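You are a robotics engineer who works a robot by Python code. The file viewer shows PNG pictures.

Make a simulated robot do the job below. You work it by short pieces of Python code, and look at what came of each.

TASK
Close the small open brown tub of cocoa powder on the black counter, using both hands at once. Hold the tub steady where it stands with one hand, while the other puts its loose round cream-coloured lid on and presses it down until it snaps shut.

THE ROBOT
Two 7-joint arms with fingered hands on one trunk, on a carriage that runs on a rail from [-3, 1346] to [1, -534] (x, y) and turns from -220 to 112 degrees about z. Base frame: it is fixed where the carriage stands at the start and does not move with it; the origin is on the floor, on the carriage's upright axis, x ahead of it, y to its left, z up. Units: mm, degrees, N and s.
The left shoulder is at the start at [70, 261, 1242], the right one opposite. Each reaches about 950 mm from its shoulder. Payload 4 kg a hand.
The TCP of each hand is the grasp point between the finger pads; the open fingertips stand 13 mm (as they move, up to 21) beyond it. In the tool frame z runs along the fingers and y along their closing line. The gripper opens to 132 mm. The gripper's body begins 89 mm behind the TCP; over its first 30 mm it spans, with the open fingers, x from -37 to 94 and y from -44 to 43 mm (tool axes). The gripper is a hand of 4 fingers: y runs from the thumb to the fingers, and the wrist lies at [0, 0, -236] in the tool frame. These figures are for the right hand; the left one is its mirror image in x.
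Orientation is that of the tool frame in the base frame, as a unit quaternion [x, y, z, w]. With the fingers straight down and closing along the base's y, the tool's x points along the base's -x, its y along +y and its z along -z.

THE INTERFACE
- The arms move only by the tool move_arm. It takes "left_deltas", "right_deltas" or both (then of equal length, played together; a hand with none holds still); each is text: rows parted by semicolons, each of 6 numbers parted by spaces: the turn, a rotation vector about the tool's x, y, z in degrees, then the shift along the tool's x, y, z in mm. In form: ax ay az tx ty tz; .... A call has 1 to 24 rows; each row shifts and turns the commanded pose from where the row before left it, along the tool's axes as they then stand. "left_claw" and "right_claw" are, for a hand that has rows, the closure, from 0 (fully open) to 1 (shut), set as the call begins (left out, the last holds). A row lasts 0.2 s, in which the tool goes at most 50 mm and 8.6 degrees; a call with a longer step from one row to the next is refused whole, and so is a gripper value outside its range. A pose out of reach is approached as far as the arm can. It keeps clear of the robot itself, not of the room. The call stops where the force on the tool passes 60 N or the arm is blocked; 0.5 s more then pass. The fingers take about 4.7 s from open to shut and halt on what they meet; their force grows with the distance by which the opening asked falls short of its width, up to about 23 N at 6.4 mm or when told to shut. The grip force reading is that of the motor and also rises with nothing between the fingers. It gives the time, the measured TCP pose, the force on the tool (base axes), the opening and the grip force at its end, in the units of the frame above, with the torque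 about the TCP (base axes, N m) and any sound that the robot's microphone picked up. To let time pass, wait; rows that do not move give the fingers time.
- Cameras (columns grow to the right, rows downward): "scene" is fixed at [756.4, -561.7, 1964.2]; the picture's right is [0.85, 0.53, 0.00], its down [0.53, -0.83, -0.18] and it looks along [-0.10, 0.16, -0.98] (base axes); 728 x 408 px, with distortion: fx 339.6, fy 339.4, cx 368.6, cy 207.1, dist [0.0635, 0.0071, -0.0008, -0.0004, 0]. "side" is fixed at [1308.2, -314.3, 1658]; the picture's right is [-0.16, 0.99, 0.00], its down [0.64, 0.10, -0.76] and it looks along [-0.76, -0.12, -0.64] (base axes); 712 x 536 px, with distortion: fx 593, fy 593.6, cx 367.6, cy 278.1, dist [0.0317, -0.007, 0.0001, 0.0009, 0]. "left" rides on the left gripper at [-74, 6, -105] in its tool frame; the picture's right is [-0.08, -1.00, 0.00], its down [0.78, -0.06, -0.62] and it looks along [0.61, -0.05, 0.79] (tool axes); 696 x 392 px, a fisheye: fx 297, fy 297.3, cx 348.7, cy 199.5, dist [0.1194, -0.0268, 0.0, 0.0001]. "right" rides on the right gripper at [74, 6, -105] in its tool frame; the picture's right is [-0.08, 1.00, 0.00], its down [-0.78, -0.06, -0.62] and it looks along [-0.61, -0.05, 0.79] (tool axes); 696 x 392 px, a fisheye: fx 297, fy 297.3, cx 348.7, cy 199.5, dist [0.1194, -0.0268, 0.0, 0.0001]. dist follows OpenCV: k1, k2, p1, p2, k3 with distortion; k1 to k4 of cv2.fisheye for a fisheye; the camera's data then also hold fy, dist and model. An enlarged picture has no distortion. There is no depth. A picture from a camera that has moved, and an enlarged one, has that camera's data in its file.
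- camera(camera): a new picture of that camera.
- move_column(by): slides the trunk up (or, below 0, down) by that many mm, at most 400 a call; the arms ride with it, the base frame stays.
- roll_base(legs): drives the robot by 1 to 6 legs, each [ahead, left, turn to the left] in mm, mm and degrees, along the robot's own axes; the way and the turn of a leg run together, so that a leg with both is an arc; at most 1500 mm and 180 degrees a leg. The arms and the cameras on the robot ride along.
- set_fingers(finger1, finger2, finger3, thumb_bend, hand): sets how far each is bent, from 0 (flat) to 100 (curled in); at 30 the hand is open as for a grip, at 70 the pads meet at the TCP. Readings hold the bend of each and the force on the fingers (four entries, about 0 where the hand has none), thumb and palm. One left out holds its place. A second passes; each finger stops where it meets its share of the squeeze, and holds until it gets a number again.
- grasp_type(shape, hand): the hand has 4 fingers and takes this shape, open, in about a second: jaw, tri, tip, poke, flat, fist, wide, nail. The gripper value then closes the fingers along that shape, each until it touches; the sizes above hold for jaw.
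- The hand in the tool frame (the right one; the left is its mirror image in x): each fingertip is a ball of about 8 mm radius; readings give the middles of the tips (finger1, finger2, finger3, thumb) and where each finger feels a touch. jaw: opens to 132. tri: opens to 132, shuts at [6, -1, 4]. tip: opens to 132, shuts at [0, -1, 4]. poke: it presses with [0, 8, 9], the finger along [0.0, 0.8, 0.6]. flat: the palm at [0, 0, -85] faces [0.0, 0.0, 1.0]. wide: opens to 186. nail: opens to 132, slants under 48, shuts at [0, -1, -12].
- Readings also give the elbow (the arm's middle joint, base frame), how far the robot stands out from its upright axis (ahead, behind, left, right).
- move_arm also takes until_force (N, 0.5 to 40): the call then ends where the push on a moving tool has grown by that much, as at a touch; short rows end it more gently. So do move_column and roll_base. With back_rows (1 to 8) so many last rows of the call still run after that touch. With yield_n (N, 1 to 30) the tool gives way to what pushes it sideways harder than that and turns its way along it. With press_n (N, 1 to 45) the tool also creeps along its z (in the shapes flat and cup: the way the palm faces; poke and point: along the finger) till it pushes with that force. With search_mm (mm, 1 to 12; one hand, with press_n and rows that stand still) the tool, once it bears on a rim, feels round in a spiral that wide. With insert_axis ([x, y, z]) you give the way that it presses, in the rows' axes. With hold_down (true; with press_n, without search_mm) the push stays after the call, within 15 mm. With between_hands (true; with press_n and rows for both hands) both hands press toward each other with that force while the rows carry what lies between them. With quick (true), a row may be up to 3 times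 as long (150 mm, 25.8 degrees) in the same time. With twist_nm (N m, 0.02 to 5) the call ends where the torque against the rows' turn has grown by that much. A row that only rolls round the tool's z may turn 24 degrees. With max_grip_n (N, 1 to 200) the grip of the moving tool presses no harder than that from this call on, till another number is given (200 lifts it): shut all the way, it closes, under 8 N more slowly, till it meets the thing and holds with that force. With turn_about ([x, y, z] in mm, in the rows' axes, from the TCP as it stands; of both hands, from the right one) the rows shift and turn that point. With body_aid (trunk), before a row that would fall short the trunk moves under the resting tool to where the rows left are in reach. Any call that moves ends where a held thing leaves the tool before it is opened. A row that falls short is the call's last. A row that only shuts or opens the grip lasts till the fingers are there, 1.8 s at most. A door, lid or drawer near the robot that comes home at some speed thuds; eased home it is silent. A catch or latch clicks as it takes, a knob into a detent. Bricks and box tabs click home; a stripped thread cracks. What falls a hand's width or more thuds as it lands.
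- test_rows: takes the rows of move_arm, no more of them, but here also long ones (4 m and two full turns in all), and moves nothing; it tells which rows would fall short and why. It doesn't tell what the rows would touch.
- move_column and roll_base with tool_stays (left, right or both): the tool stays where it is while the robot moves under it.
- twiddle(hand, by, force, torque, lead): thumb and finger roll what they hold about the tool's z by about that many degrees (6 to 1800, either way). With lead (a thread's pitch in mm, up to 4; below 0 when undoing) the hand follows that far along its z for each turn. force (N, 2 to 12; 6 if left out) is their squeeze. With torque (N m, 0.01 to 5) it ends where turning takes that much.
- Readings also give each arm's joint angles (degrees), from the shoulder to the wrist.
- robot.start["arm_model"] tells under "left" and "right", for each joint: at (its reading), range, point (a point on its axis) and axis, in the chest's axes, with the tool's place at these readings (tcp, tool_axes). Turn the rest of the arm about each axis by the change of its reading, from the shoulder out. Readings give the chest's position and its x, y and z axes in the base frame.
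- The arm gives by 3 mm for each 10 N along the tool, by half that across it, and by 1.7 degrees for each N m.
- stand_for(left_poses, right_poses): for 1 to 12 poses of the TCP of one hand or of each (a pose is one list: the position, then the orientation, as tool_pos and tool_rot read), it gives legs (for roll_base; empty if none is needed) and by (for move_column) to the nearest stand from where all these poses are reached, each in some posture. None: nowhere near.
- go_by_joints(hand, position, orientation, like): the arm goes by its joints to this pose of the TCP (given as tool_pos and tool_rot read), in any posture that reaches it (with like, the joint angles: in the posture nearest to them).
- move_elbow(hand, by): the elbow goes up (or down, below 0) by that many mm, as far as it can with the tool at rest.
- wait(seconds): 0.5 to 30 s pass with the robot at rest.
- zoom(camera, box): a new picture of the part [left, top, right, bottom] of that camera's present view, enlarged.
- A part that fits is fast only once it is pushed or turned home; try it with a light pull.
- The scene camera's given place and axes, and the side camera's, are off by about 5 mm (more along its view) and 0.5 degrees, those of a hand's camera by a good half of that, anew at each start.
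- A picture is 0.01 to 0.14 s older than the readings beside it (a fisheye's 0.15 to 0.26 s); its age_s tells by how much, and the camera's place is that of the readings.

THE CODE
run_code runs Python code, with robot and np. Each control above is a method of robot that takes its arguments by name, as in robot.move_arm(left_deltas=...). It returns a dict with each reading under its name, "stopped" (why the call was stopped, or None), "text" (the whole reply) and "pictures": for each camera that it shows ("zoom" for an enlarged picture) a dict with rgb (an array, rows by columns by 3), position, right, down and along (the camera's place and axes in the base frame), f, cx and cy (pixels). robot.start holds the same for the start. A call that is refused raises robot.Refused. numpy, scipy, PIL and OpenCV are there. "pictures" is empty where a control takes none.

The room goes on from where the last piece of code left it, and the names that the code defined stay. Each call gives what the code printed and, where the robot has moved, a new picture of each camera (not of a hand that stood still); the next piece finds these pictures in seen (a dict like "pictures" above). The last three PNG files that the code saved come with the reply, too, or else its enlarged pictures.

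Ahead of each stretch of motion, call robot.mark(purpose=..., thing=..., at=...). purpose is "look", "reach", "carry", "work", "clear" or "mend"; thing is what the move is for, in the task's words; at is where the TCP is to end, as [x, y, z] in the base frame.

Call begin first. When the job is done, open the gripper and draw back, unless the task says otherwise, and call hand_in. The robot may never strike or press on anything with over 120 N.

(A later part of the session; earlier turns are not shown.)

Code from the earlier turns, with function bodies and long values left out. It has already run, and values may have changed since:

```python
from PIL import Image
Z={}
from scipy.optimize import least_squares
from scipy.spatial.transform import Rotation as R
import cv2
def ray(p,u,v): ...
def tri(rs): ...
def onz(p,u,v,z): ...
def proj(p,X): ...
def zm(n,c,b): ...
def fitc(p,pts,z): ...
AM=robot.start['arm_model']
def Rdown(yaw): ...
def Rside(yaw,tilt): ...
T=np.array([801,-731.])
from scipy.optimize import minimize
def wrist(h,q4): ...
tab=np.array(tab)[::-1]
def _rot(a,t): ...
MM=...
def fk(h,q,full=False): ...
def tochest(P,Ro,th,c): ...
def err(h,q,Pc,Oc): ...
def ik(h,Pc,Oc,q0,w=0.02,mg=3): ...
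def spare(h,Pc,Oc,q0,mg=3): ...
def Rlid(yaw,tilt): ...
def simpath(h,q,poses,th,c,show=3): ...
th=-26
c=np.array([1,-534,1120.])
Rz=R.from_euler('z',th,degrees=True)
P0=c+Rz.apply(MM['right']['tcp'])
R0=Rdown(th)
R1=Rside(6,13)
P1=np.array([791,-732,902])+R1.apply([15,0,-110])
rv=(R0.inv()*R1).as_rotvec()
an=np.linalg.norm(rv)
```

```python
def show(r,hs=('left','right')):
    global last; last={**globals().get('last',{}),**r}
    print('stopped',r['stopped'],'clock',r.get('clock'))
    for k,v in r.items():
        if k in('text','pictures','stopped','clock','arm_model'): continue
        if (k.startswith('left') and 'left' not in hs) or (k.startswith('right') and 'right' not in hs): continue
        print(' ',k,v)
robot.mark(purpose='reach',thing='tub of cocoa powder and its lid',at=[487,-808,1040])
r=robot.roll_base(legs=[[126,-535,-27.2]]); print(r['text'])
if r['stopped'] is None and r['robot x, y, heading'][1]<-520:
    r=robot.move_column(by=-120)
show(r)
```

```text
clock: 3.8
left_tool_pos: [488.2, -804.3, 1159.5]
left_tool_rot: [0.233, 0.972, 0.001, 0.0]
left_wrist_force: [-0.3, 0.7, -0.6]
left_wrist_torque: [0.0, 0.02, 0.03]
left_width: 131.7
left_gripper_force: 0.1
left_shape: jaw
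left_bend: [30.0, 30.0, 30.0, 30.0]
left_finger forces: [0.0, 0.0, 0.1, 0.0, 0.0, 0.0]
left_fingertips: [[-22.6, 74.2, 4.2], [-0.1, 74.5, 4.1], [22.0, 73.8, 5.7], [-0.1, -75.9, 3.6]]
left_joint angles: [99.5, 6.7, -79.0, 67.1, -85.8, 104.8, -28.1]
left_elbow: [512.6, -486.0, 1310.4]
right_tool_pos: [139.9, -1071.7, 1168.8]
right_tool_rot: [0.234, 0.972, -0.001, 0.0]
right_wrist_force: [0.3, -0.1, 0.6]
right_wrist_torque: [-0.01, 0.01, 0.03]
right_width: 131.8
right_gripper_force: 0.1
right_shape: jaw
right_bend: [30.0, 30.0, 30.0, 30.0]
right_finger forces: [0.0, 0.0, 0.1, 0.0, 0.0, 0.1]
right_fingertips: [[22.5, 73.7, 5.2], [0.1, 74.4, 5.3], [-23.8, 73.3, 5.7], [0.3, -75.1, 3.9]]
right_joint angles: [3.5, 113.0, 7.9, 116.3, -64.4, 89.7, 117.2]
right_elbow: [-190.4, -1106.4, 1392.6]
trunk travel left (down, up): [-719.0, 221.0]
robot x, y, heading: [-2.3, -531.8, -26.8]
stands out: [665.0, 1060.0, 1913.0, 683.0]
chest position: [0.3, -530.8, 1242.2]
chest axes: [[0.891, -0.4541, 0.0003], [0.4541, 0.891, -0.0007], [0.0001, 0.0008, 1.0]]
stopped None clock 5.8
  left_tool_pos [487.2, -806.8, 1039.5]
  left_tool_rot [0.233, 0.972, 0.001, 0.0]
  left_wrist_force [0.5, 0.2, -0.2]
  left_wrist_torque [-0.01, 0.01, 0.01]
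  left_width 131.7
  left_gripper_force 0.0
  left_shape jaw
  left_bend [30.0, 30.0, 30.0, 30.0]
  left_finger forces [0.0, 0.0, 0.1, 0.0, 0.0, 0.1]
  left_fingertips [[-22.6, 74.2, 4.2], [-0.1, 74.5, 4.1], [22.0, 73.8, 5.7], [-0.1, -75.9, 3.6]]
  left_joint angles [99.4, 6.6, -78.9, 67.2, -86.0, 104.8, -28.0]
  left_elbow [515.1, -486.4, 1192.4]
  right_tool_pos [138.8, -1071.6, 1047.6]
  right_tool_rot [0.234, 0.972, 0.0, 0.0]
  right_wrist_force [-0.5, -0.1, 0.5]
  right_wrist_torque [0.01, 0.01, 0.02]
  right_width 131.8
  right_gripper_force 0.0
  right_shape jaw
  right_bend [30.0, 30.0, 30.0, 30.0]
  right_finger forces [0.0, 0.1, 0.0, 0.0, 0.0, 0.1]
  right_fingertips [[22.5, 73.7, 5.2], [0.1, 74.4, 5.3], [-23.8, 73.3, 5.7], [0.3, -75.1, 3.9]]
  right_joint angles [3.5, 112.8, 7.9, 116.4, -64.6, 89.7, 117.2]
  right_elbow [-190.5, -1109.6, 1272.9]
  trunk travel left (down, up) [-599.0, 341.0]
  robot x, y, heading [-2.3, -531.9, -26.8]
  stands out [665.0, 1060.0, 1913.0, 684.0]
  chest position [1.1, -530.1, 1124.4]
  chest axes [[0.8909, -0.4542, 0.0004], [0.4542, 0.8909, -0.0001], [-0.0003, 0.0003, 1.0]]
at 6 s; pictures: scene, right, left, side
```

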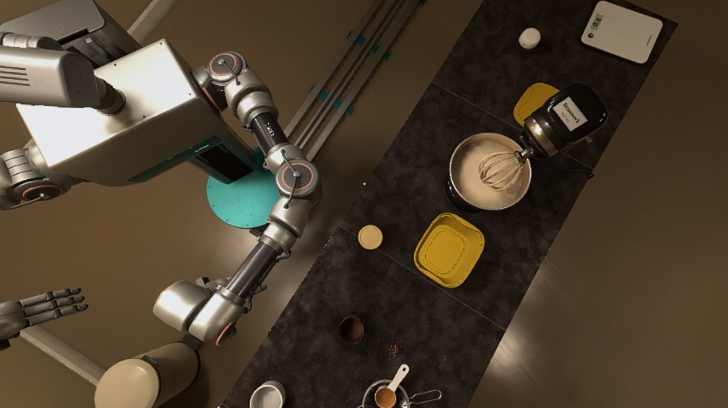

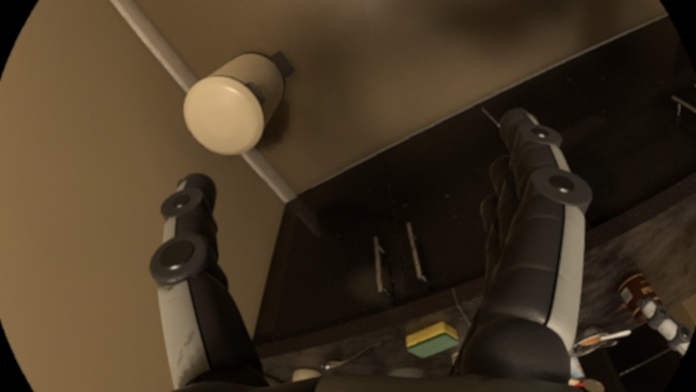

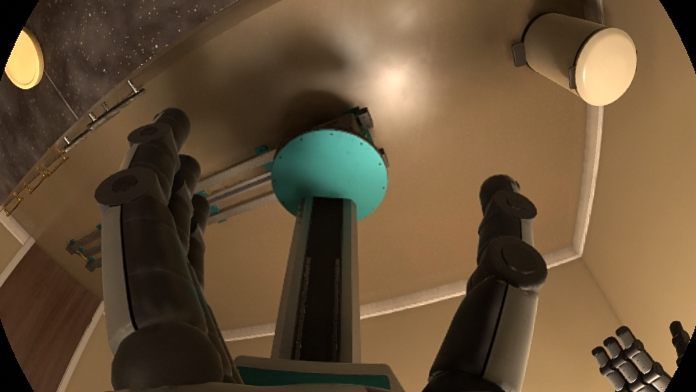

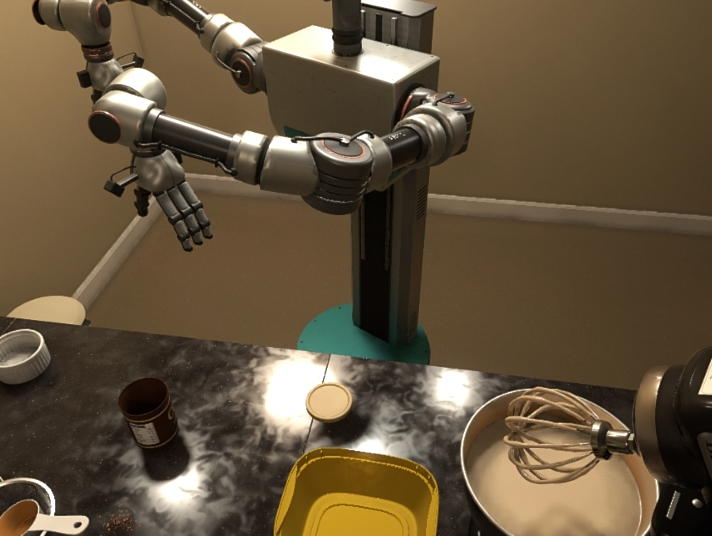

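```python
def pose(h): return np.array(last[h+'_tool_pos'],float),R.from_quat(last[h+'_tool_rot'])
def torows(start,poses):
    P,O=start; out=[]
    for P2,O2 in poses:
        out.append(' '.join('%.3f'%x for x in np.r_[(O.inv()*O2).as_rotvec(degrees=True),O.inv().apply(np.array(P2)-P)])); P,O=np.array(P2,float),O2
    return '; '.join(out)
def line(a,b,n,ease=True):
    rv=(a[1].inv()*b[1]).as_rotvec(); s=np.linspace(0,1,n+1)[1:]
    if ease: s=0.7*(0.5-0.5*np.cos(np.pi*s))+0.3*s
    return [(a[0]+(np.array(b[0])-a[0])*t,a[1]*R.from_rotvec(rv*t)) for t in s]
RL=Rlid(-28,18); LID=np.array([703.,-471.5])
def tcpL(x,y,z): return np.array([x,y,z],float)-RL.apply([0,0,12.5])   # TCP for the middle between the tip balls
pp=[(tcpL(*LID,900),RL),(tcpL(*LID,868),RL),(tcpL(720,-520,960),RL),(tcpL(*T,980),RL),(tcpL(*T,940),RL)]
r=robot.test_rows(left_deltas=torows(pose('left'),pp)); print(r['text'])
pp[-2]=(tcpL(*(T+[15,-10]),985),RL)
r=robot.test_rows(left_deltas=torows(pose('left'),pp)); print(r['text'])
th=-27;c=np.array(last['chest position']);Rz=R.from_euler('z',th,degrees=True)
RR=Rside(4,13); PG=np.array([*T,900.])-RR.apply([0,0,10]); PP=PG+RR.apply([12,0,-120])
for q0 in ([55,-5,-55,55,-40,-15,160],[50,-12,-30,55,-50,-15,150],[55,-5,-55,55,30,-15,110],[45,-12,-30,55,10,-15,100],[70,-5,-80,55,40,-15,120]):
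    q,e=ik('right',*tochest(PG,RR,th,c),np.array(q0,float)); q2,e2=ik('right',*tochest(PP,RR,th,c),q)
    for qq in (q,q2):
        pts=[Rz.apply(p)+c for p in fk('right',qq,True)[2]]
        # end of forearm axis
        qa=qq.copy();qa[4]+=180; W2=Rz.apply(fk('right',qa,True)[2][5])+c
        print(qq.round(),round(e,1),'elb',pts[3].round(),'wr',pts[5].round(),'forearm end',((pts[5]+W2)/2).round())
    print()
```

```text
every row is in reach
left fingertips at the last pose, as now bent (base frame): [[853.0, -674.0, 954.0], [834.0, -663.0, 947.0], [814.0, -653.0, 940.0], [763.0, -795.0, 948.0]]
every row is in reach
left fingertips at the last pose, as now bent (base frame): [[853.0, -674.0, 954.0], [834.0, -663.0, 947.0], [815.0, -653.0, 940.0], [763.0, -796.0, 948.0]]
[ 53.  -7. -66.  57. -16. -29. 153.] 0.0 elb [ 248. -862.  916.] wr [ 562. -748.  955.] forearm end [ 547. -719.  899.]
[ 48.   7. -68.  94. -11. -49. 149.] 0.0 elb [ 189. -940.  882.] wr [ 448. -756.  994.] forearm end [ 433. -723.  940.]

[ 47. -13. -52.  58. -15. -28. 136.] 0.0 elb [ 239. -824.  896.] wr [ 562. -748.  955.] forearm end [ 548. -703.  910.]
[ 38.  -0. -56.  94. -11. -49. 131.] 0.0 elb [ 175. -882.  843.] wr [ 448. -756.  994.] forearm end [ 435. -708.  952.]

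[ 44. -17. -43.  58. -14. -28. 124.] 0.0 elb [ 235. -795.  889.] wr [ 562. -748.  955.] forearm end [ 550. -695.  921.]
[ 33.  -6. -47.  94. -11. -49. 119.] 0.0 elb [ 167. -836.  826.] wr [ 448. -756.  994.] forearm end [ 437. -700.  963.]

[ 42. -20. -38.  58. -14. -28. 117.] 0.0 elb [ 233. -778.  887.] wr [ 562. -748.  955.] forearm end [ 551. -691.  927.]
[ 30. -10. -43.  94. -10. -49. 113.] 0.0 elb [ 163. -810.  821.] wr [ 448. -756.  994.] forearm end [ 438. -697.  970.]

[ 50. -10. -58.  58. -15. -29. 143.] 0.0 elb [ 243. -841.  903.] wr [ 562. -748.  955.] forearm end [ 547. -710.  905.]
[ 42.   3. -61.  94. -11. -49. 139.] 0.0 elb [ 181. -909.  858.] wr [ 448. -756.  994.] forearm end [ 434. -714.  947.]
at 6 s; pictures: scene, side
```

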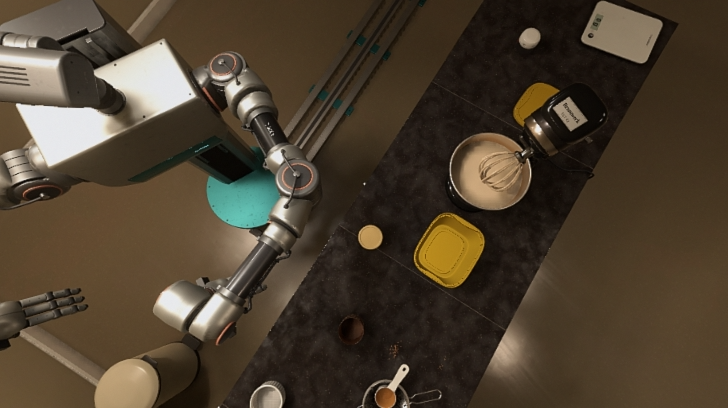

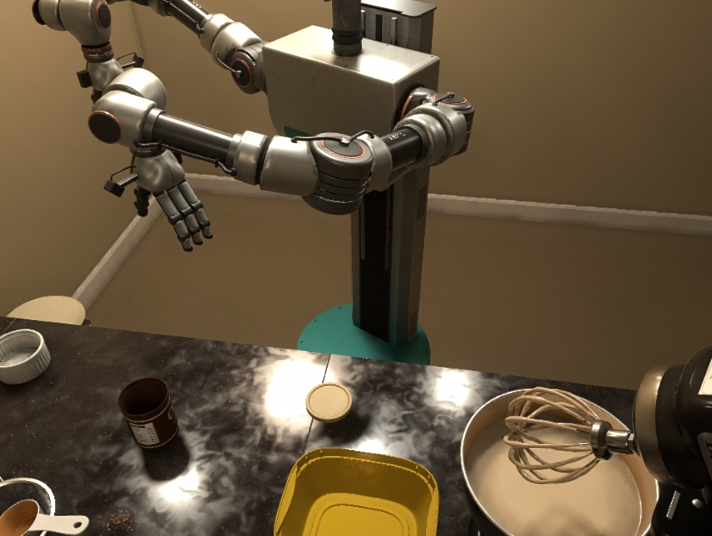

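```python
tgt=tcpL(*LID,898)
robot.mark(purpose='reach',thing='cream-coloured lid',at=tcpL(*LID,868).round(1).tolist())
r=robot.grasp_type(shape='tip',hand='left'); last.update(r); print(r['left_fingertips'])
r=robot.move_arm(left_deltas=torows(pose('left'),line(pose('left'),(tgt,RL),13)),left_claw=0.24); show(r,('left',))
print(r['text'][-300:])
zm('a1','left',[200,60,500,300]); zm('a2','side',[270,320,400,440])
```

```text
[[-23.1, 100.5, -11.1], [-0.1, 74.5, 4.1], [23.3, 100.6, -10.8], [-0.1, -75.9, 3.6]]
stopped None clock 9.8
  left_tool_pos [699.2, -469.5, 909.3]
  left_tool_rot [0.24, 0.958, -0.039, 0.149]
  left_wrist_force [0.8, -0.7, 0.9]
  left_wrist_torque [0.06, 0.06, -0.02]
  left_width 99.1
  left_gripper_force 0.1
  left_shape tip
  left_bend [1.0, 40.0, 1.0, 40.0]
  left_finger forces [0.0, 0.0, 0.0, 0.0, 0.1, 0.0]
  left_fingertips [[-23.0, 101.2, -11.9], [-0.7, 57.8, 5.4], [23.0, 102.1, -12.2], [0.0, -58.7, 4.0]]
  left_joint angles [87.3, 63.7, -82.7, 96.9, -100.0, 79.8, -57.6]
  left_elbow [497.5, -131.8, 1117.2]
  left joints allow a turn about the tool's z of [110.0, -230.0]
  trunk travel left (down, up) [-599.0, 341.0]
  robot x, y, heading [-2.3, -531.9, -26.8]
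  stands out [652.0, 1060.0, 1913.0, 684.0]
  chest position [1.2, -530.8, 1122.4]
  chest axes [[0.8909, -0.4542, 0.0001], [0.4542, 0.8909, 0.0], [-0.0001, 0.0001, 1.0]]
turn about the tool's z of: [110.0, -230.0]
trunk travel left (down, up): [-599.0, 341.0]
robot x, y, heading: [-2.3, -531.9, -26.8]
stands out: [652.0, 1060.0, 1913.0, 684.0]
chest position: [1.2, -530.8, 1122.4]
chest axes: [[0.8909, -0.4542, 0.0001], [0.4542, 0.8909, 0.0], [-0.0001, 0.0001, 1.0]]
at 10 s; pictures: scene, left, side, a1.png, a2.png
```

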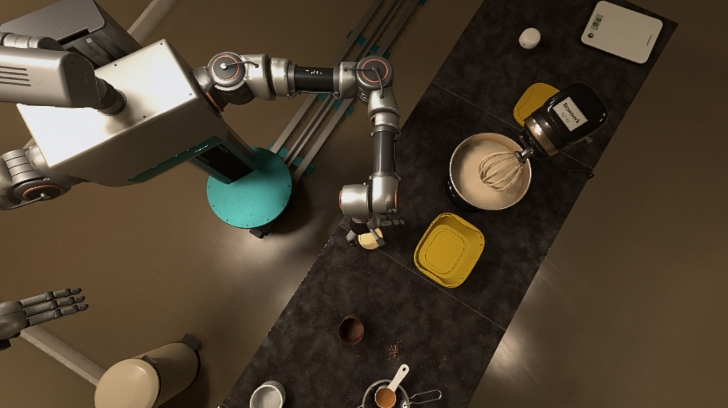

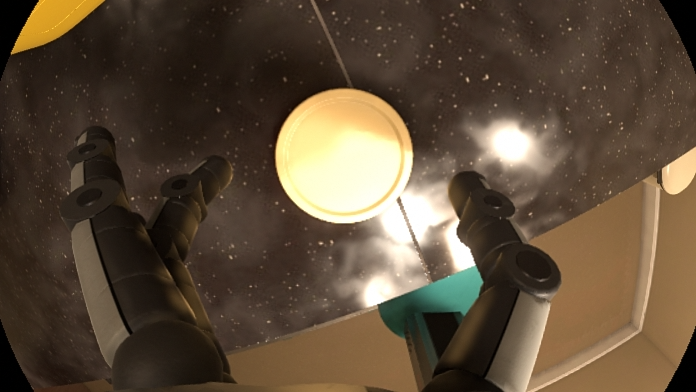

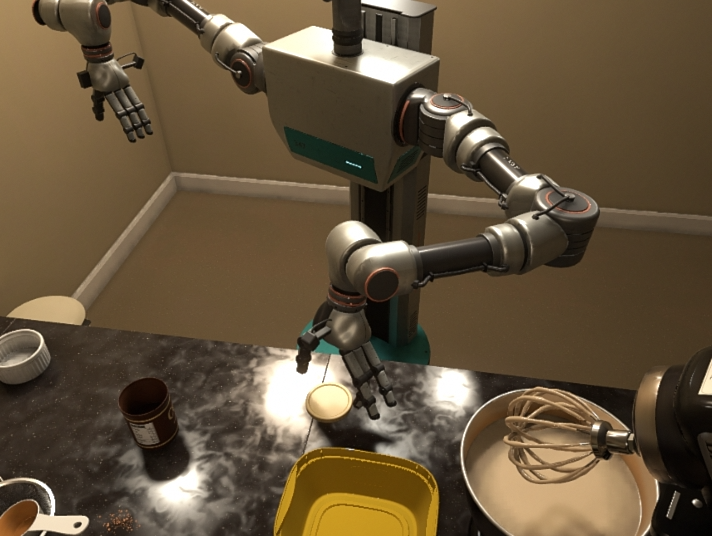

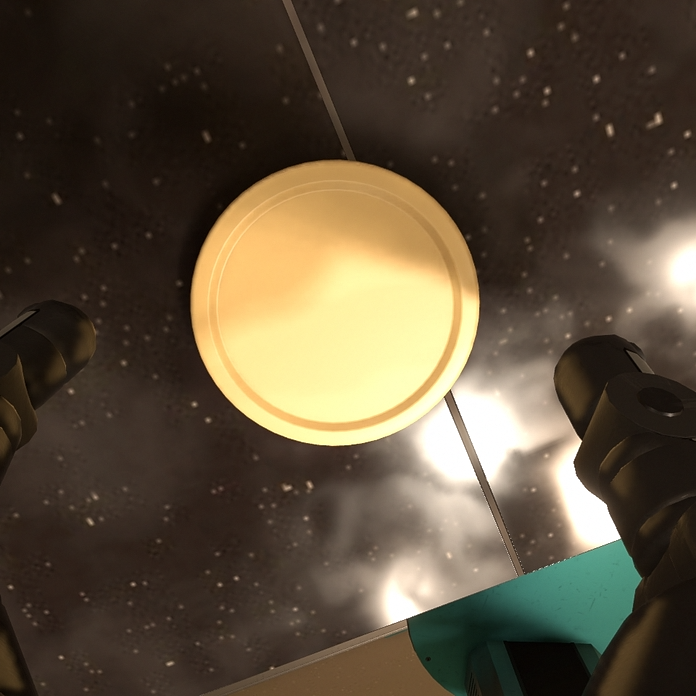

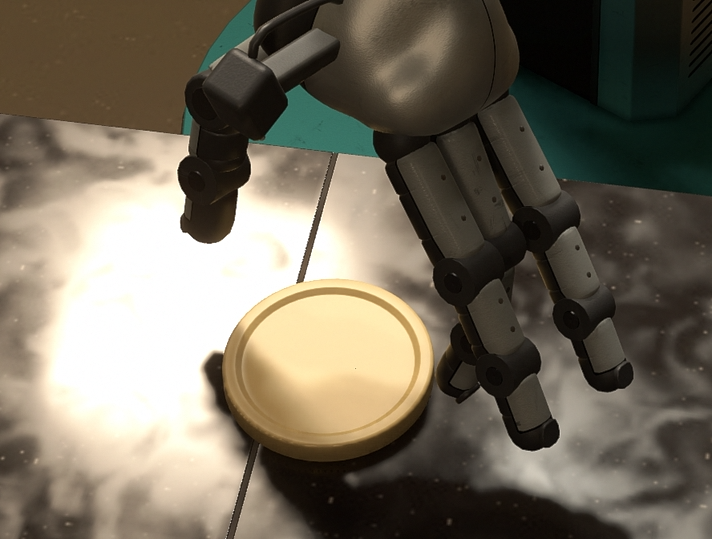

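```python
def contour(p,seed,thr):
    im=p['rgb'].astype(int); m=((im[...,0]-im[...,2])>thr).astype(np.uint8)
    n,lab=cv2.connectedComponents(m); m=(lab==lab[seed[1],seed[0]]).astype(np.uint8)
    return max(cv2.findContours(m,cv2.RETR_EXTERNAL,cv2.CHAIN_APPROX_NONE)[0],key=len)[:,0]
def fitr(p,pts,z):
    P=np.array([onz(p,u,v,z) for u,v in pts])[:,:2]
    s=least_squares(lambda q:np.linalg.norm(P-q[:2],axis=1)-q[2],[*P.mean(0),35],loss='cauchy',f_scale=.3); return s.x.round(1),np.median(np.abs(s.fun)).round(2)
ct=contour(Z['a1'],(335,220),60)
for z in (864,866,868,870): print(z,fitr(Z['a1'],ct[::4],z))
print(Z['a1']['position'])
print(tri([ray(Z['a1'],335,303),ray(Z['f'],350,364),ray(Z['g'],427,568)]))
P,O=pose('left'); tips=P+O.apply(last['left_fingertips']); print(tips, proj(Z['a1'],tips), proj(Z['a2'],tips))
RR=Rside(4,14); PG=np.array([*T,899.])-RR.apply([0,0,10]); PP=PG+RR.apply([14,0,-125])
qPP,e=ik('right',*tochest(PP,RR,th,c),np.array([34,-5,-48,94,-11,-49,120.])); print(PP,qPP.round(),e)
q0=np.array(last['right_joint angles'])
for s in np.linspace(0,1,11):
    Pq,Oq,pts=fk('right',q0+(qPP-q0)*s,True); print((Rz.apply(Pq)+c).round(),(Rz.apply(pts[3])+c).round(),(Rz.apply(pts[5])+c).round())
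zm('a3','side',[285,345,325,385]);
```

```text
864 (array([ 700.9, -467.6,   39.8]), np.float64(0.13))
866 (array([ 701.3, -467.7,   39.4]), np.float64(0.12))
868 (array([ 701.7, -467.9,   38.9]), np.float64(0.12))
870 (array([ 702.1, -468.1,   38.4]), np.float64(0.12))
[ 735.9 -481.4 1031.7]
(array([ 703.01076942, -470.38122978,  867.29625797]), [np.float64(1.9), np.float64(1.3), np.float64(1.4)])
[[ 763.10400306 -388.85358678  927.31345129]
 [ 728.50545318 -419.64511964  904.18420897]
 [ 724.79701307 -367.37929848  913.59013318]
 [ 672.56789486 -521.83835606  905.67819647]] [[-258.22324593  252.10019629]
 [  75.74413212  330.23493797]
 [-147.9856498   457.69884498]
 [ 617.07778745  372.04057683]] [[537.17125188 424.38375515]
 [464.07170289 373.88607634]
 [614.333733   367.24015308]
 [216.97774916 216.43550815]]
[ 673.70781803 -739.90113647  945.24359607] [ 34.  -5. -48.  95.  -9. -51. 120.] 0.00048474519792980175
[  140. -1072.  1050.] [ -191. -1109.  1274.] [  140. -1072.  1287.]
[  204. -1050.  1032.] [ -201. -1131.  1200.] [  129. -1115.  1247.]
[  269. -1038.  1037.] [ -196. -1141.  1122.] [  130. -1146.  1195.]
[  329. -1039.  1053.] [ -176. -1140.  1047.] [  145. -1161.  1137.]
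[  385. -1052.  1064.] [ -143. -1127.   977.] [  174. -1157.  1078.]
[  439. -1064.  1061.] [  -98. -1102.   916.] [  216. -1134.  1025.]
[  495. -1062.  1040.] [  -46. -1067.   868.] [  268. -1091.   984.]
[  554. -1032.  1008.] [   11. -1022.   835.] [  323. -1028.   959.]
[ 610. -967.  974.] [  69. -968.  817.] [ 376. -949.  953.]
[ 654. -866.  951.] [ 123. -908.  816.] [ 418. -857.  968.]
[ 674. -740.  945.] [ 169. -843.  829.] [ 445. -756. 1002.]
at 10 s; pictures: a3.png
```

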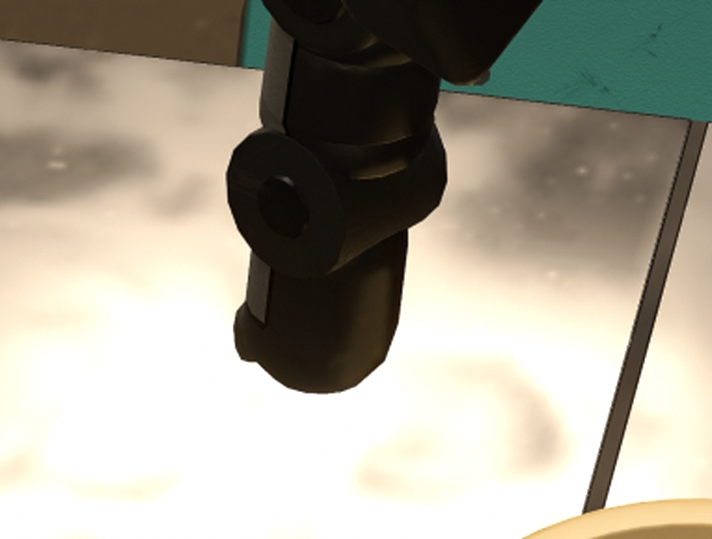

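```python
LID=np.array([701.5,-471.8])
robot.mark(purpose='reach',thing='tub of cocoa powder',at=PG.round(1).tolist())
r=robot.go_by_joints(hand='right',position=PP.tolist(),orientation=RR.as_quat().tolist(),like=qPP.tolist()); show(r,('right',))
zm('b1','right',[230,0,470,180]); zm('b2','side',[60,260,260,470]); zm('b3','scene',[240,240,400,370]);
```

```text
stopped None clock 14.4
  right_tool_pos [673.6, -739.7, 945.8]
  right_tool_rot [0.787, 0.03, 0.616, -0.023]
  right_wrist_force [0.3, -0.4, 0.6]
  right_wrist_torque [-0.01, 0.0, 0.03]
  right_width 131.9
  right_gripper_force 0.1
  right_shape jaw
  right_bend [30.0, 30.0, 30.0, 30.0]
  right_finger forces [0.0, 0.1, 0.0, 0.0, 0.0, 0.1]
  right_fingertips [[22.5, 73.7, 5.2], [0.1, 74.4, 5.3], [-23.8, 73.3, 5.7], [0.3, -75.1, 3.9]]
  right_joint angles [104.4, 4.7, -137.2, 95.6, -8.7, -50.7, -131.1]
  right_elbow [270.1, -974.2, 1190.5]
  trunk travel left (down, up) [-599.0, 341.0]
  robot x, y, heading [-2.3, -531.9, -26.8]
  stands out [753.0, 1060.0, 1913.0, 340.0]
  chest position [1.2, -530.8, 1122.3]
  chest axes [[0.8909, -0.4542, 0.0001], [0.4542, 0.8909, 0.0], [-0.0001, 0.0001, 1.0]]
at 14 s; pictures: scene, right, side, b1.png, b2.png, b3.png
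```

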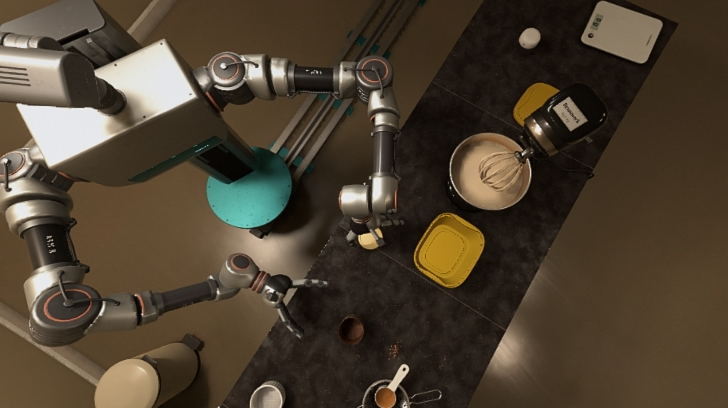

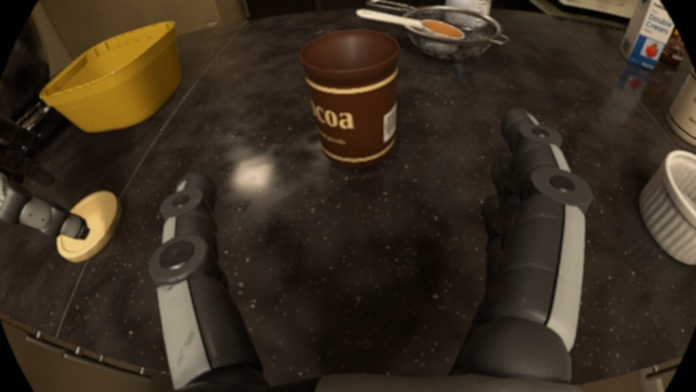

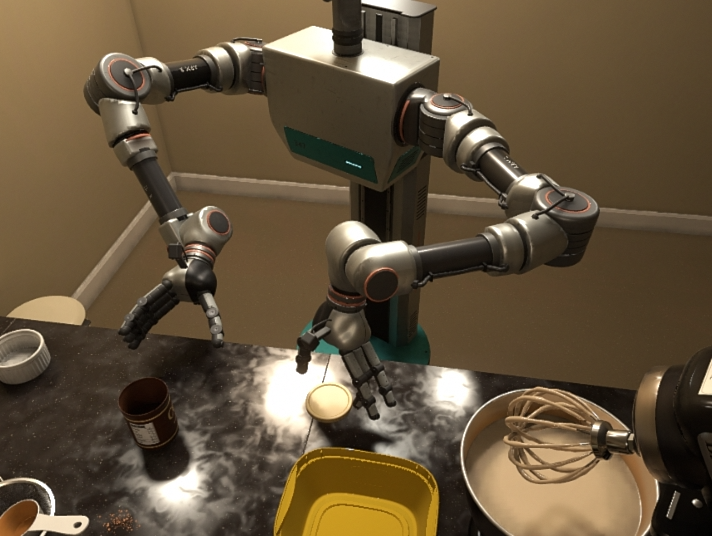

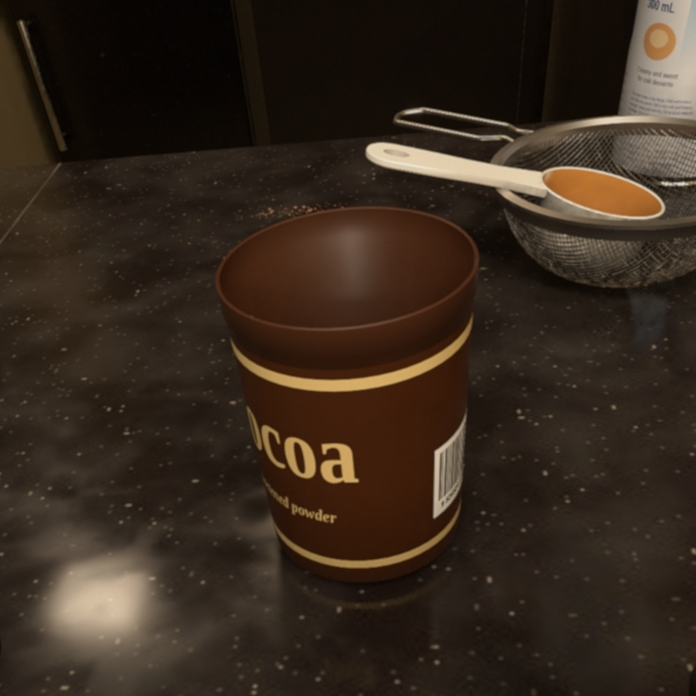

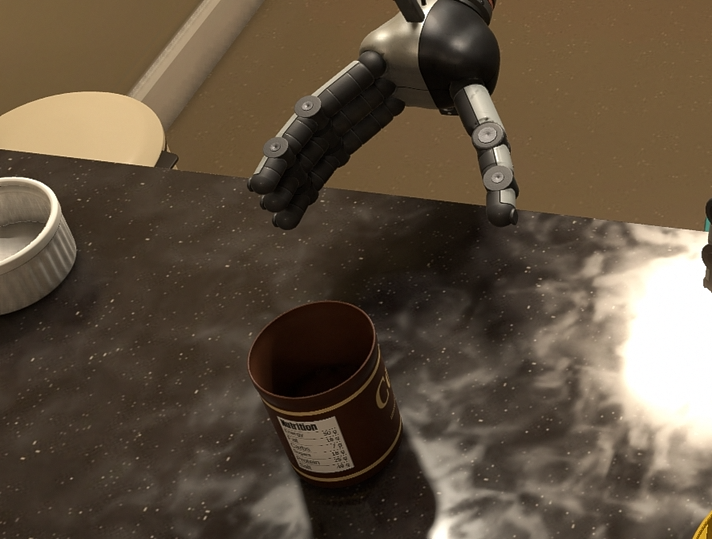

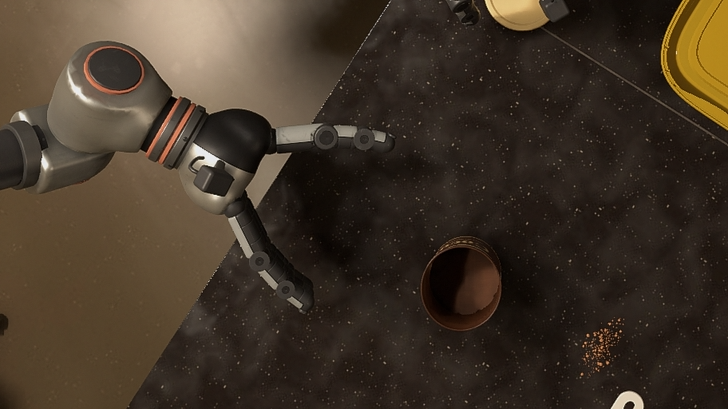

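```python
rimB=[(216,279),(228,252),(270,225),(320,211),(370,206),(420,211),(460,227),(480,257),(468,284),(430,309),(380,325),(320,332),(270,327),(232,309)]
botB=[(285,552),(310,571),(350,583),(400,577),(435,560),(455,540)]
for z in (950,952,954,956): print(z,fitc(Z['b1'],rimB,z))
for z in (856,858,860,862): print(z,fitc(Z['b1'],botB,z))
c=np.array(last['chest position'])
def arm(h,q):
    q=np.array(q,float); pts=[Rz.apply(p)+c for p in fk(h,q,True)[2]]; qa=q.copy();qa[4]+=180; W2=Rz.apply(fk(h,qa,True)[2][5])+c
    return pts[3],pts[5],(pts[5]+W2)/2
print(np.round(arm('right',last['right_joint angles'])))
for tl in (14,17,20):
    Rr=Rside(4,tl); Pg=np.array([*T,898.])-Rr.apply([0,0,9]); q=np.array(last['right_joint angles'])
    for P,O in line(pose('right'),(Pg,Rr),8): q,e=ik('right',*tochest(P,O,th,c),q,w=.3)
    print(tl,q.round(),np.round(arm('right',q)).tolist())
p=zm('c1','side',[310,205,450,325]); A=np.array(arm('left',last['left_joint angles'])); print(A,proj(p,A),p['f']/((A[2]-p['position'])@p['along']))
p=zm('c2','scene',[325,160,425,240]); print(proj(p,A),p['f']/((A[2]-p['position'])@p['along']))
p=zm('c3','right',[140,60,600,300]);P,O=pose('right'); tips=P+O.apply(last['right_fingertips']); print(proj(p,tips),proj(Z['b3'],tips),proj(Z['b2'],tips))
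```

```text
950 (array([ 804. , -733.1,   37.1]), np.float64(0.94))
952 (array([ 799.4, -733.5,   36.3]), np.float64(0.92))
954 (array([ 794.8, -733.9,   35.5]), np.float64(0.9))
956 (array([ 790.2, -734.3,   34.7]), np.float64(0.88))
856 (array([ 806.9, -734.2,   35.4]), np.float64(0.41))
858 (array([ 804.6, -734.4,   35. ]), np.float64(0.4))
860 (array([ 802.2, -734.6,   34.6]), np.float64(0.4))
862 (array([ 799.9, -734.8,   34.2]), np.float64(0.39))
[[ 268. -970. 1193.]
 [ 445. -756. 1003.]
 [ 439. -805.  961.]]
14 [  91.   -7. -136.   58.  -12.  -31. -128.] [[303.0, -901.0, 1106.0], [563.0, -747.0, 957.0], [557.0, -799.0, 919.0]]
17 [  93.   -8. -137.   59.   -6.  -29. -131.] [[304.0, -899.0, 1117.0], [567.0, -747.0, 970.0], [558.0, -797.0, 929.0]]
20 [  95.   -8. -138.   60.   -1.  -27. -134.] [[305.0, -896.0, 1128.0], [571.0, -747.0, 982.0], [559.0, -795.0, 940.0]]
[[ 499.67397231 -132.8481629  1118.16697408]
 [ 635.96807823 -435.3905739  1134.60804513]
 [ 690.9285845  -402.80169926 1145.16788245]] [[1169.47678912   90.5863428 ]
 [ 254.54839335  204.95513451]
 [ 329.60992901  296.67720011]] 3.3035090381508354
[[ 354.0950688  -391.27551902]
 [ 260.96576331  207.5386889 ]
 [ 392.65895239  206.81761239]] 2.0759972524273063
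[[527.2157899  283.58791821]
 [510.12499863 342.87016407]
 [490.48303096 393.35617012]
 [103.79218242 371.29729872]] [[299.39399316 302.68553376]
 [298.68062597 296.00551641]
 [299.2477399  287.47393512]
 [379.03395182 144.24502773]] [[266.15977432 180.2906313 ]
 [277.08017705 198.24552957]
 [290.88382041 217.24710579]
 [503.95161805 209.8927699 ]]
at 14 s; pictures: c1.png, c2.png, c3.png
```

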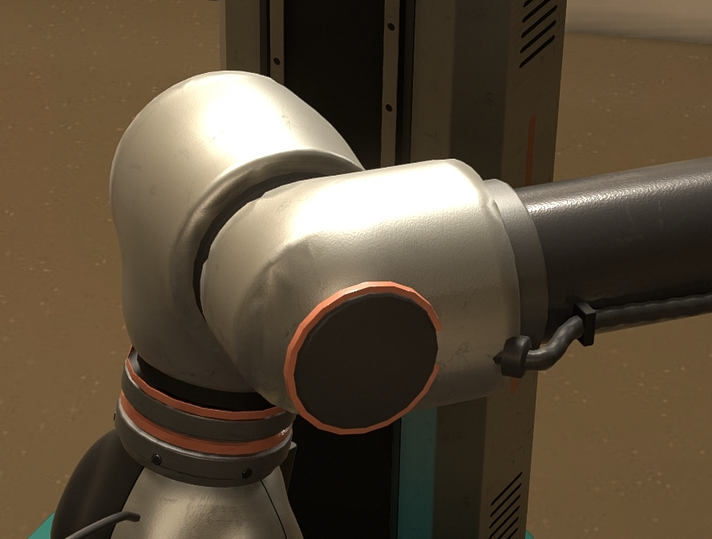

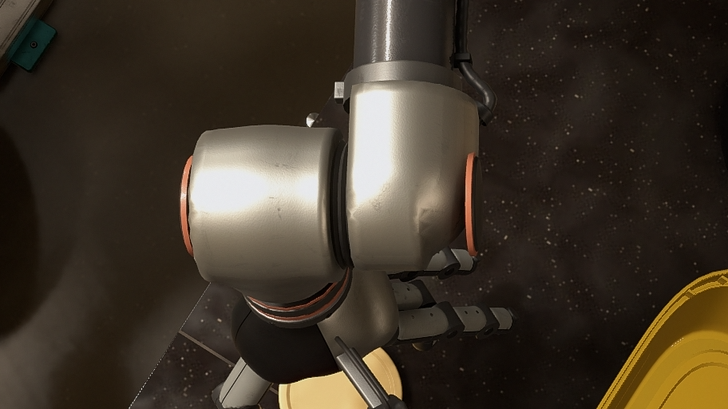

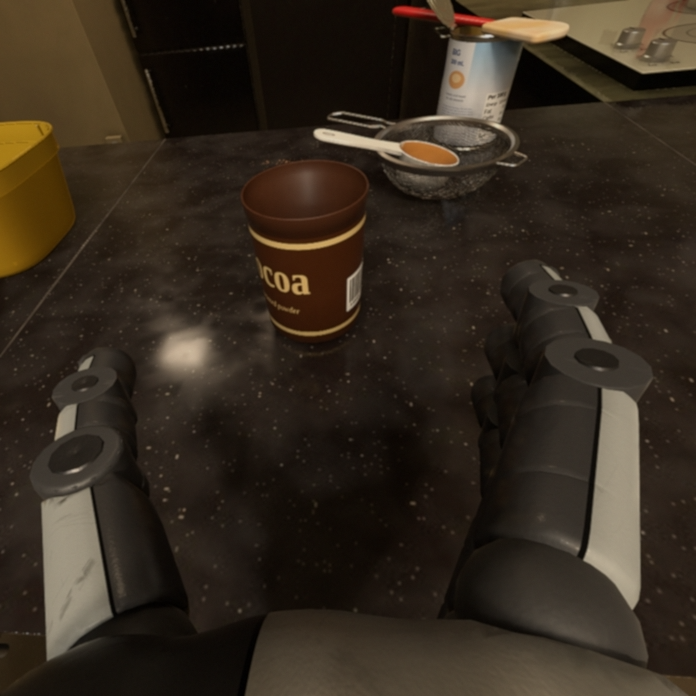

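```python
T=np.array([800.5,-732.])
PG=np.array([*T,899.])-RR.apply([0,-0.7,5])
RL=Rlid(-28,18)*R.from_euler('x',-0.6,degrees=True)
def tcpL(x,y,z): return np.array([x,y,z],float)-RL.apply([-0.3,-0.5,4.7])
robot.mark(purpose='reach',thing='tub of cocoa powder (right hand) and its lid (left hand)',at=PG.round(1).tolist())
L=torows(pose('left'),line(pose('left'),(tcpL(*LID,873),RL),8)); Rr=torows(pose('right'),line(pose('right'),(PG,RR),8))
t=robot.test_rows(left_deltas=L,right_deltas=Rr)['text']; print(t)
if t.startswith('every row'):
    r=robot.move_arm(left_deltas=L,right_deltas=Rr,right_claw=0.27,left_claw=0.29); show(r)
zm('d1','side',[80,330,230,470]); zm('d2','side',[285,360,385,440]); zm('d3','left',[200,60,500,300]);
```

```text
every row is in reach
left fingertips at the last pose, as now bent (base frame): [[764.0, -389.0, 899.0], [729.0, -420.0, 875.0], [725.0, -369.0, 884.0], [674.0, -524.0, 874.0]]
right fingertips at the last pose, as now bent (base frame): [[811.0, -807.0, 921.0], [805.0, -808.0, 898.0], [800.0, -808.0, 876.0], [795.0, -659.0, 899.0]]
stopped None clock 16.5
  left_tool_pos [700.9, -471.7, 879.0]
  left_tool_rot [0.236, 0.959, -0.034, 0.153]
  left_wrist_force [-0.6, -0.2, 0.2]
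  left_wrist_torque [-0.02, 0.0, -0.02]
  left_width 92.0
  left_gripper_force 0.0
  left_shape tip
  left_bend [2.0, 42.0, 2.0, 42.0]
  left_finger forces [0.1, 0.0, 0.0, 0.0, 0.1, 0.0]
  left_fingertips [[-22.9, 100.7, -10.9], [0.3, 55.1, 5.2], [23.2, 100.5, -10.1], [0.1, -56.0, 3.0]]
  left_joint angles [85.2, 63.2, -84.4, 96.8, -102.3, 76.7, -56.1]
  left_elbow [496.7, -136.4, 1108.3]
  right_tool_pos [795.6, -733.9, 899.7]
  right_tool_rot [0.787, 0.025, 0.616, -0.02]
  right_wrist_force [0.1, -0.2, 0.4]
  right_wrist_torque [-0.01, 0.01, 0.02]
  right_width 94.9
  right_gripper_force 0.0
  right_shape jaw
  right_bend [41.0, 41.0, 41.0, 42.0]
  right_finger forces [0.0, 0.0, 0.1, 0.1, 0.0, 0.0]
  right_fingertips [[23.2, 56.2, 5.0], [0.2, 55.2, 4.5], [-23.1, 55.7, 4.8], [-0.3, -58.0, 2.8]]
  right_joint angles [85.8, -4.7, -126.0, 57.0, -11.7, -30.6, -139.8]
  right_elbow [298.5, -912.7, 1073.3]
  left joints allow a turn about the tool's z of [110.0, -230.0]
  right joints allow a turn about the tool's z of [180.0, -50.0]
  trunk travel left (down, up) [-599.0, 341.0]
  robot x, y, heading [-2.2, -531.9, -26.8]
  stands out [850.0, 1060.0, 1913.0, 325.0]
  chest position [1.3, -530.4, 1121.1]
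  chest axes [[0.8909, -0.4542, 0.0], [0.4542, 0.8909, 0.0001], [0.0, 0.0, 1.0]]
at 17 s; pictures: scene, right, left, side, d1.png, d2.png, d3.png
```

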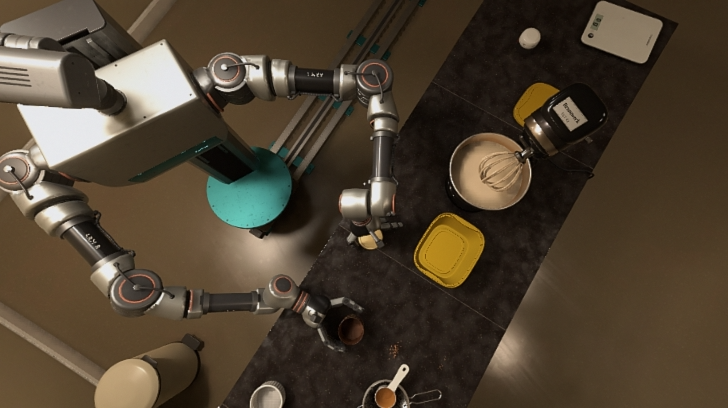

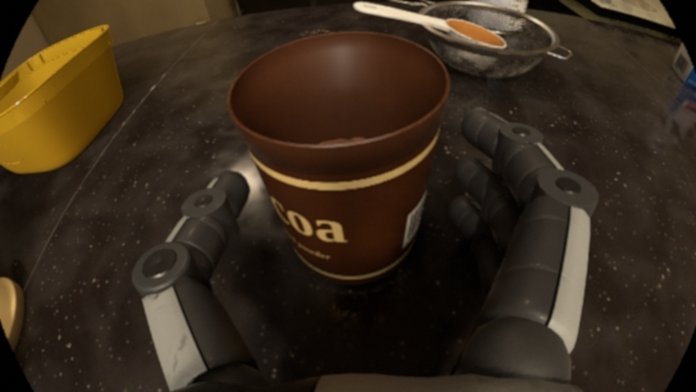

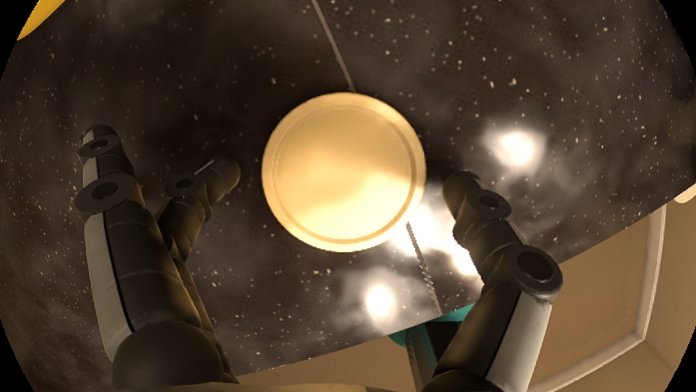

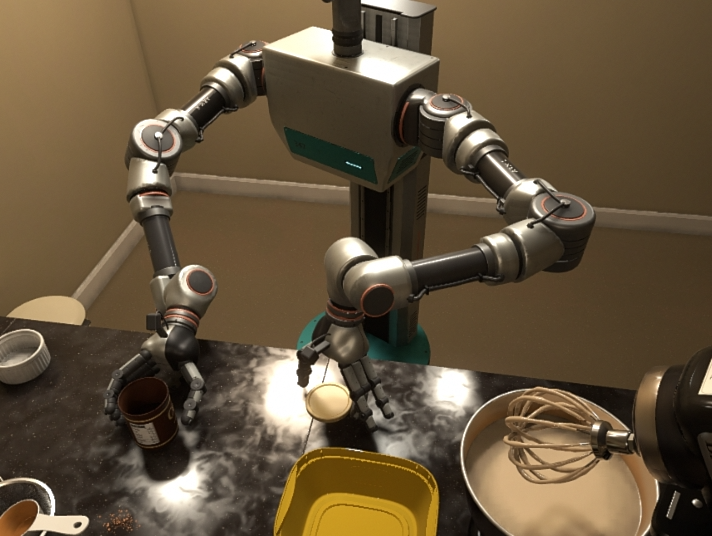

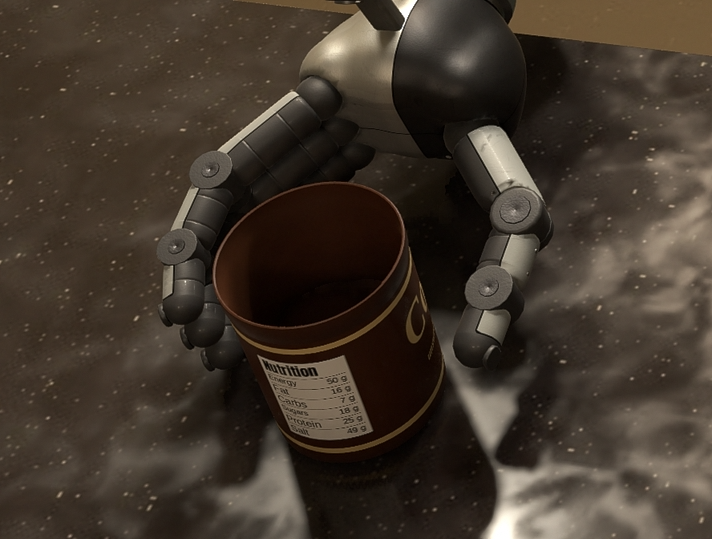

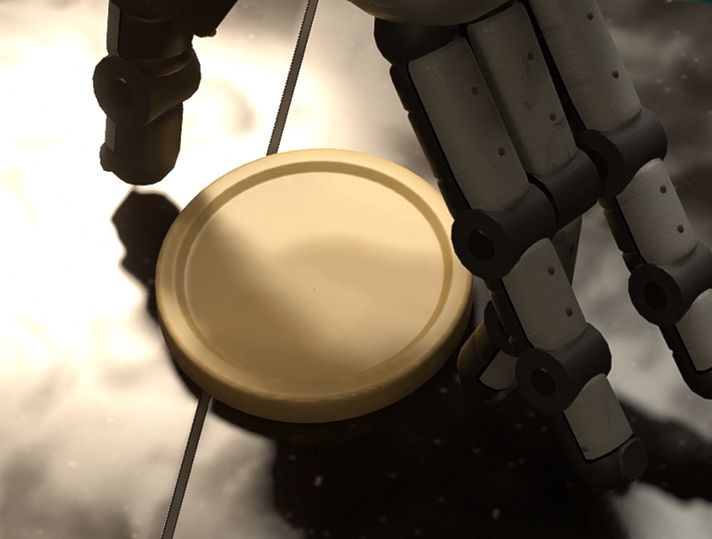

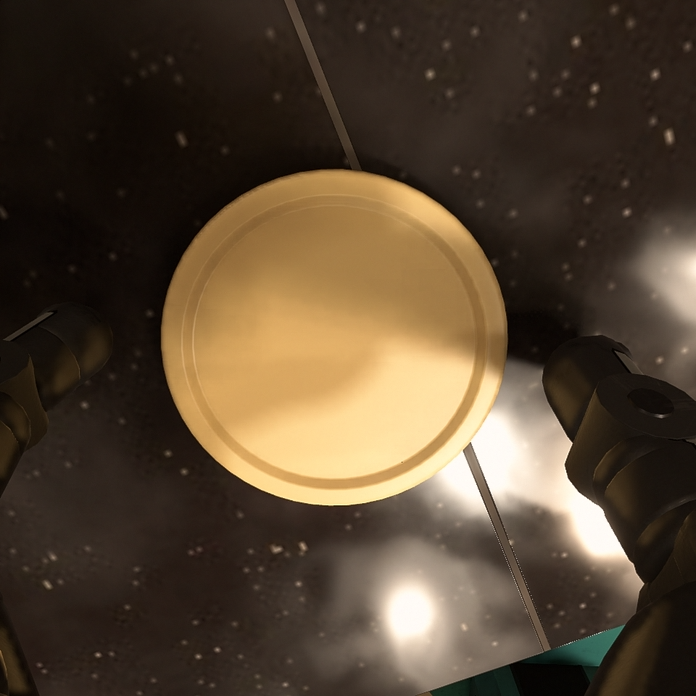

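```python
p=zm('e1','right',[190,10,530,300]); P,O=pose('right'); tips=P+O.apply(last['right_fingertips']); print(tips,proj(p,tips))
def circ(cx,cy,z,r,n=60):
    a=np.linspace(0,2*np.pi,n,endpoint=False); return np.c_[cx+r*np.cos(a),cy+r*np.sin(a),np.full(n,z)]
def overlay(n,*sets):
    im=Z[n]['rgb'].copy()
    for S,col in zip(sets,[(0,255,0),(255,0,0),(0,200,255),(255,0,255)]):
        for u,v in proj(Z[n],S): cv2.circle(im,(int(round(u)),int(round(v))),1,col,-1)
    Image.fromarray(im).save(n+'.png')
overlay('e1',circ(*T,952,35.8),tips,circ(*T,860,34))
p=zm('e2','scene',[310,290,385,360]); overlay('e2',circ(*T,952,35.8),tips)
```

```text
[[ 809.6020199  -789.3320028   920.98183508]
 [ 803.5400046  -788.70357854  898.77582117]
 [ 798.27705496 -789.526661    876.08542901]
 [ 794.52854808 -675.84892134  898.77573976]] [[557.05622466 308.54752669]
 [535.01296745 394.04006488]
 [521.43801453 461.8699263 ]
 [109.07127115 426.71647532]]
at 17 s; pictures: e1.png, e2.png
```

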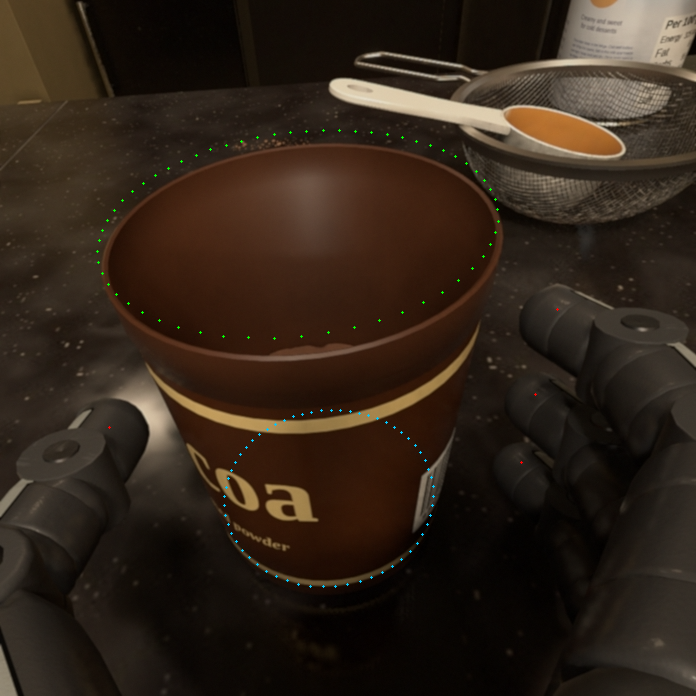

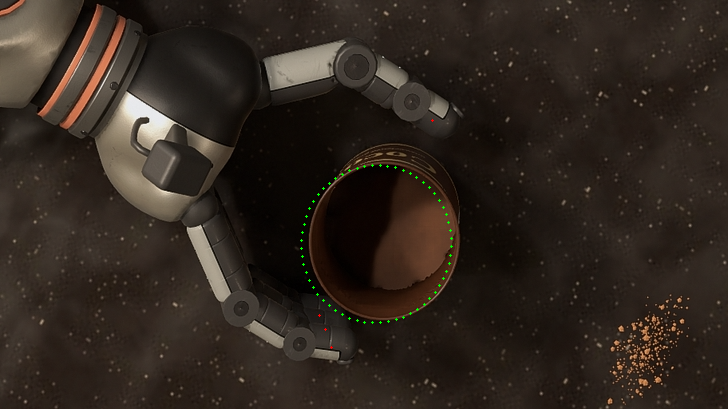

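```python
def shift(h,v,n):
    O=pose(h)[1]; d=O.inv().apply(np.array(v,float))/n
    return '; '.join(['0 0 0 %.3f %.3f %.3f'%tuple(d)]*n)
def still(n): return '; '.join(['0 0 0 0 0 0']*n)
r=robot.move_arm(left_deltas=shift('left',[1.8,-2.2,-3],6),right_deltas=still(6),right_claw=1.0,max_grip_n=12); show(r,('right',))
robot.mark(purpose='reach',thing='cream-coloured lid',at=[702.5,-474,872])
r=robot.move_arm(left_deltas=shift('left',[0,0,-10],10),until_force=2.5); show(r,('left',))
zm('d1','side',[80,330,230,470]); zm('d2','side',[285,360,385,440]); zm('d3','left',[200,60,500,300]);
```

```text
stopped None clock 19.7
  right_tool_pos [795.7, -734.0, 899.8]
  right_tool_rot [0.787, 0.025, 0.616, -0.02]
  right_wrist_force [0.1, 1.3, -0.3]
  right_wrist_torque [0.03, -0.01, 0.01]
  right_width 63.4
  right_gripper_force 12.4
  right_shape jaw
  right_bend [52.0, 52.0, 52.0, 50.0]
  right_finger forces [3.8, 3.8, 3.8, 0.1, 11.7, 0.0]
  right_fingertips [[23.0, 37.6, 5.3], [0.1, 36.5, 5.2], [-23.1, 36.0, 5.2], [0.3, -44.0, 2.6]]
  right_touch [[23.1, 31.3, 4.8], [-0.1, 31.0, 4.9], [-23.4, 31.3, 4.9], [0.0, -36.4, 4.3]]
  right_joint angles [85.8, -4.6, -126.0, 57.0, -11.8, -30.6, -139.7]
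  right_elbow [298.5, -912.7, 1073.3]
  right joints allow a turn about the tool's z of [180.0, -50.0]
  trunk travel left (down, up) [-599.0, 341.0]
  robot x, y, heading [-2.3, -531.9, -26.8]
  stands out [840.0, 1060.0, 1913.0, 325.0]
  chest position [1.4, -530.4, 1121.1]
  chest axes [[0.8909, -0.4542, -0.0001], [0.4542, 0.8909, 0.0], [0.0001, 0.0, 1.0]]
stopped stopped in row 5 (left hand): the force on the tool changed by as much as was asked; the commanded pose now lies on the row's line, as far along as the tool got clock 21.1
  left_tool_pos [702.8, -472.6, 874.0]
  left_tool_rot [0.235, 0.959, -0.035, 0.153]
  left_wrist_force [0.8, 0.3, 1.0]
  left_wrist_torque [-0.04, -0.02, 0.03]
  left_width 92.0
  left_gripper_force 0.0
  left_shape tip
  left_bend [2.0, 42.0, 2.0, 42.0]
  left_finger forces [0.0, 0.2, 0.0, 0.0, 0.5, 0.0]
  left_fingertips [[-22.9, 100.7, -10.9], [0.3, 55.1, 5.2], [23.2, 100.5, -10.1], [0.1, -56.0, 3.0]]
  left_touch [None, None, None, [6.5, -62.3, 12.9]]
  left_joint angles [84.6, 62.8, -84.4, 96.3, -102.5, 76.1, -56.1]
  left_elbow [502.4, -135.9, 1105.5]
  left joints allow a turn about the tool's z of [110.0, -230.0]
  trunk travel left (down, up) [-598.0, 342.0]
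  robot x, y, heading [-2.3, -531.9, -26.8]
  stands out [840.0, 1060.0, 1913.0, 325.0]
  chest position [1.3, -530.4, 1121.1]
  chest axes [[0.8909, -0.4542, 0.0], [0.4542, 0.8909, 0.0], [0.0, 0.0, 1.0]]
  stopped in row 5 (left hand) the force on the tool changed by as much as was asked; the commanded pose now lies on the row's line, as far along as the tool got
at 21 s; pictures: scene, right, left, side, d1.png, d2.png, d3.png
```

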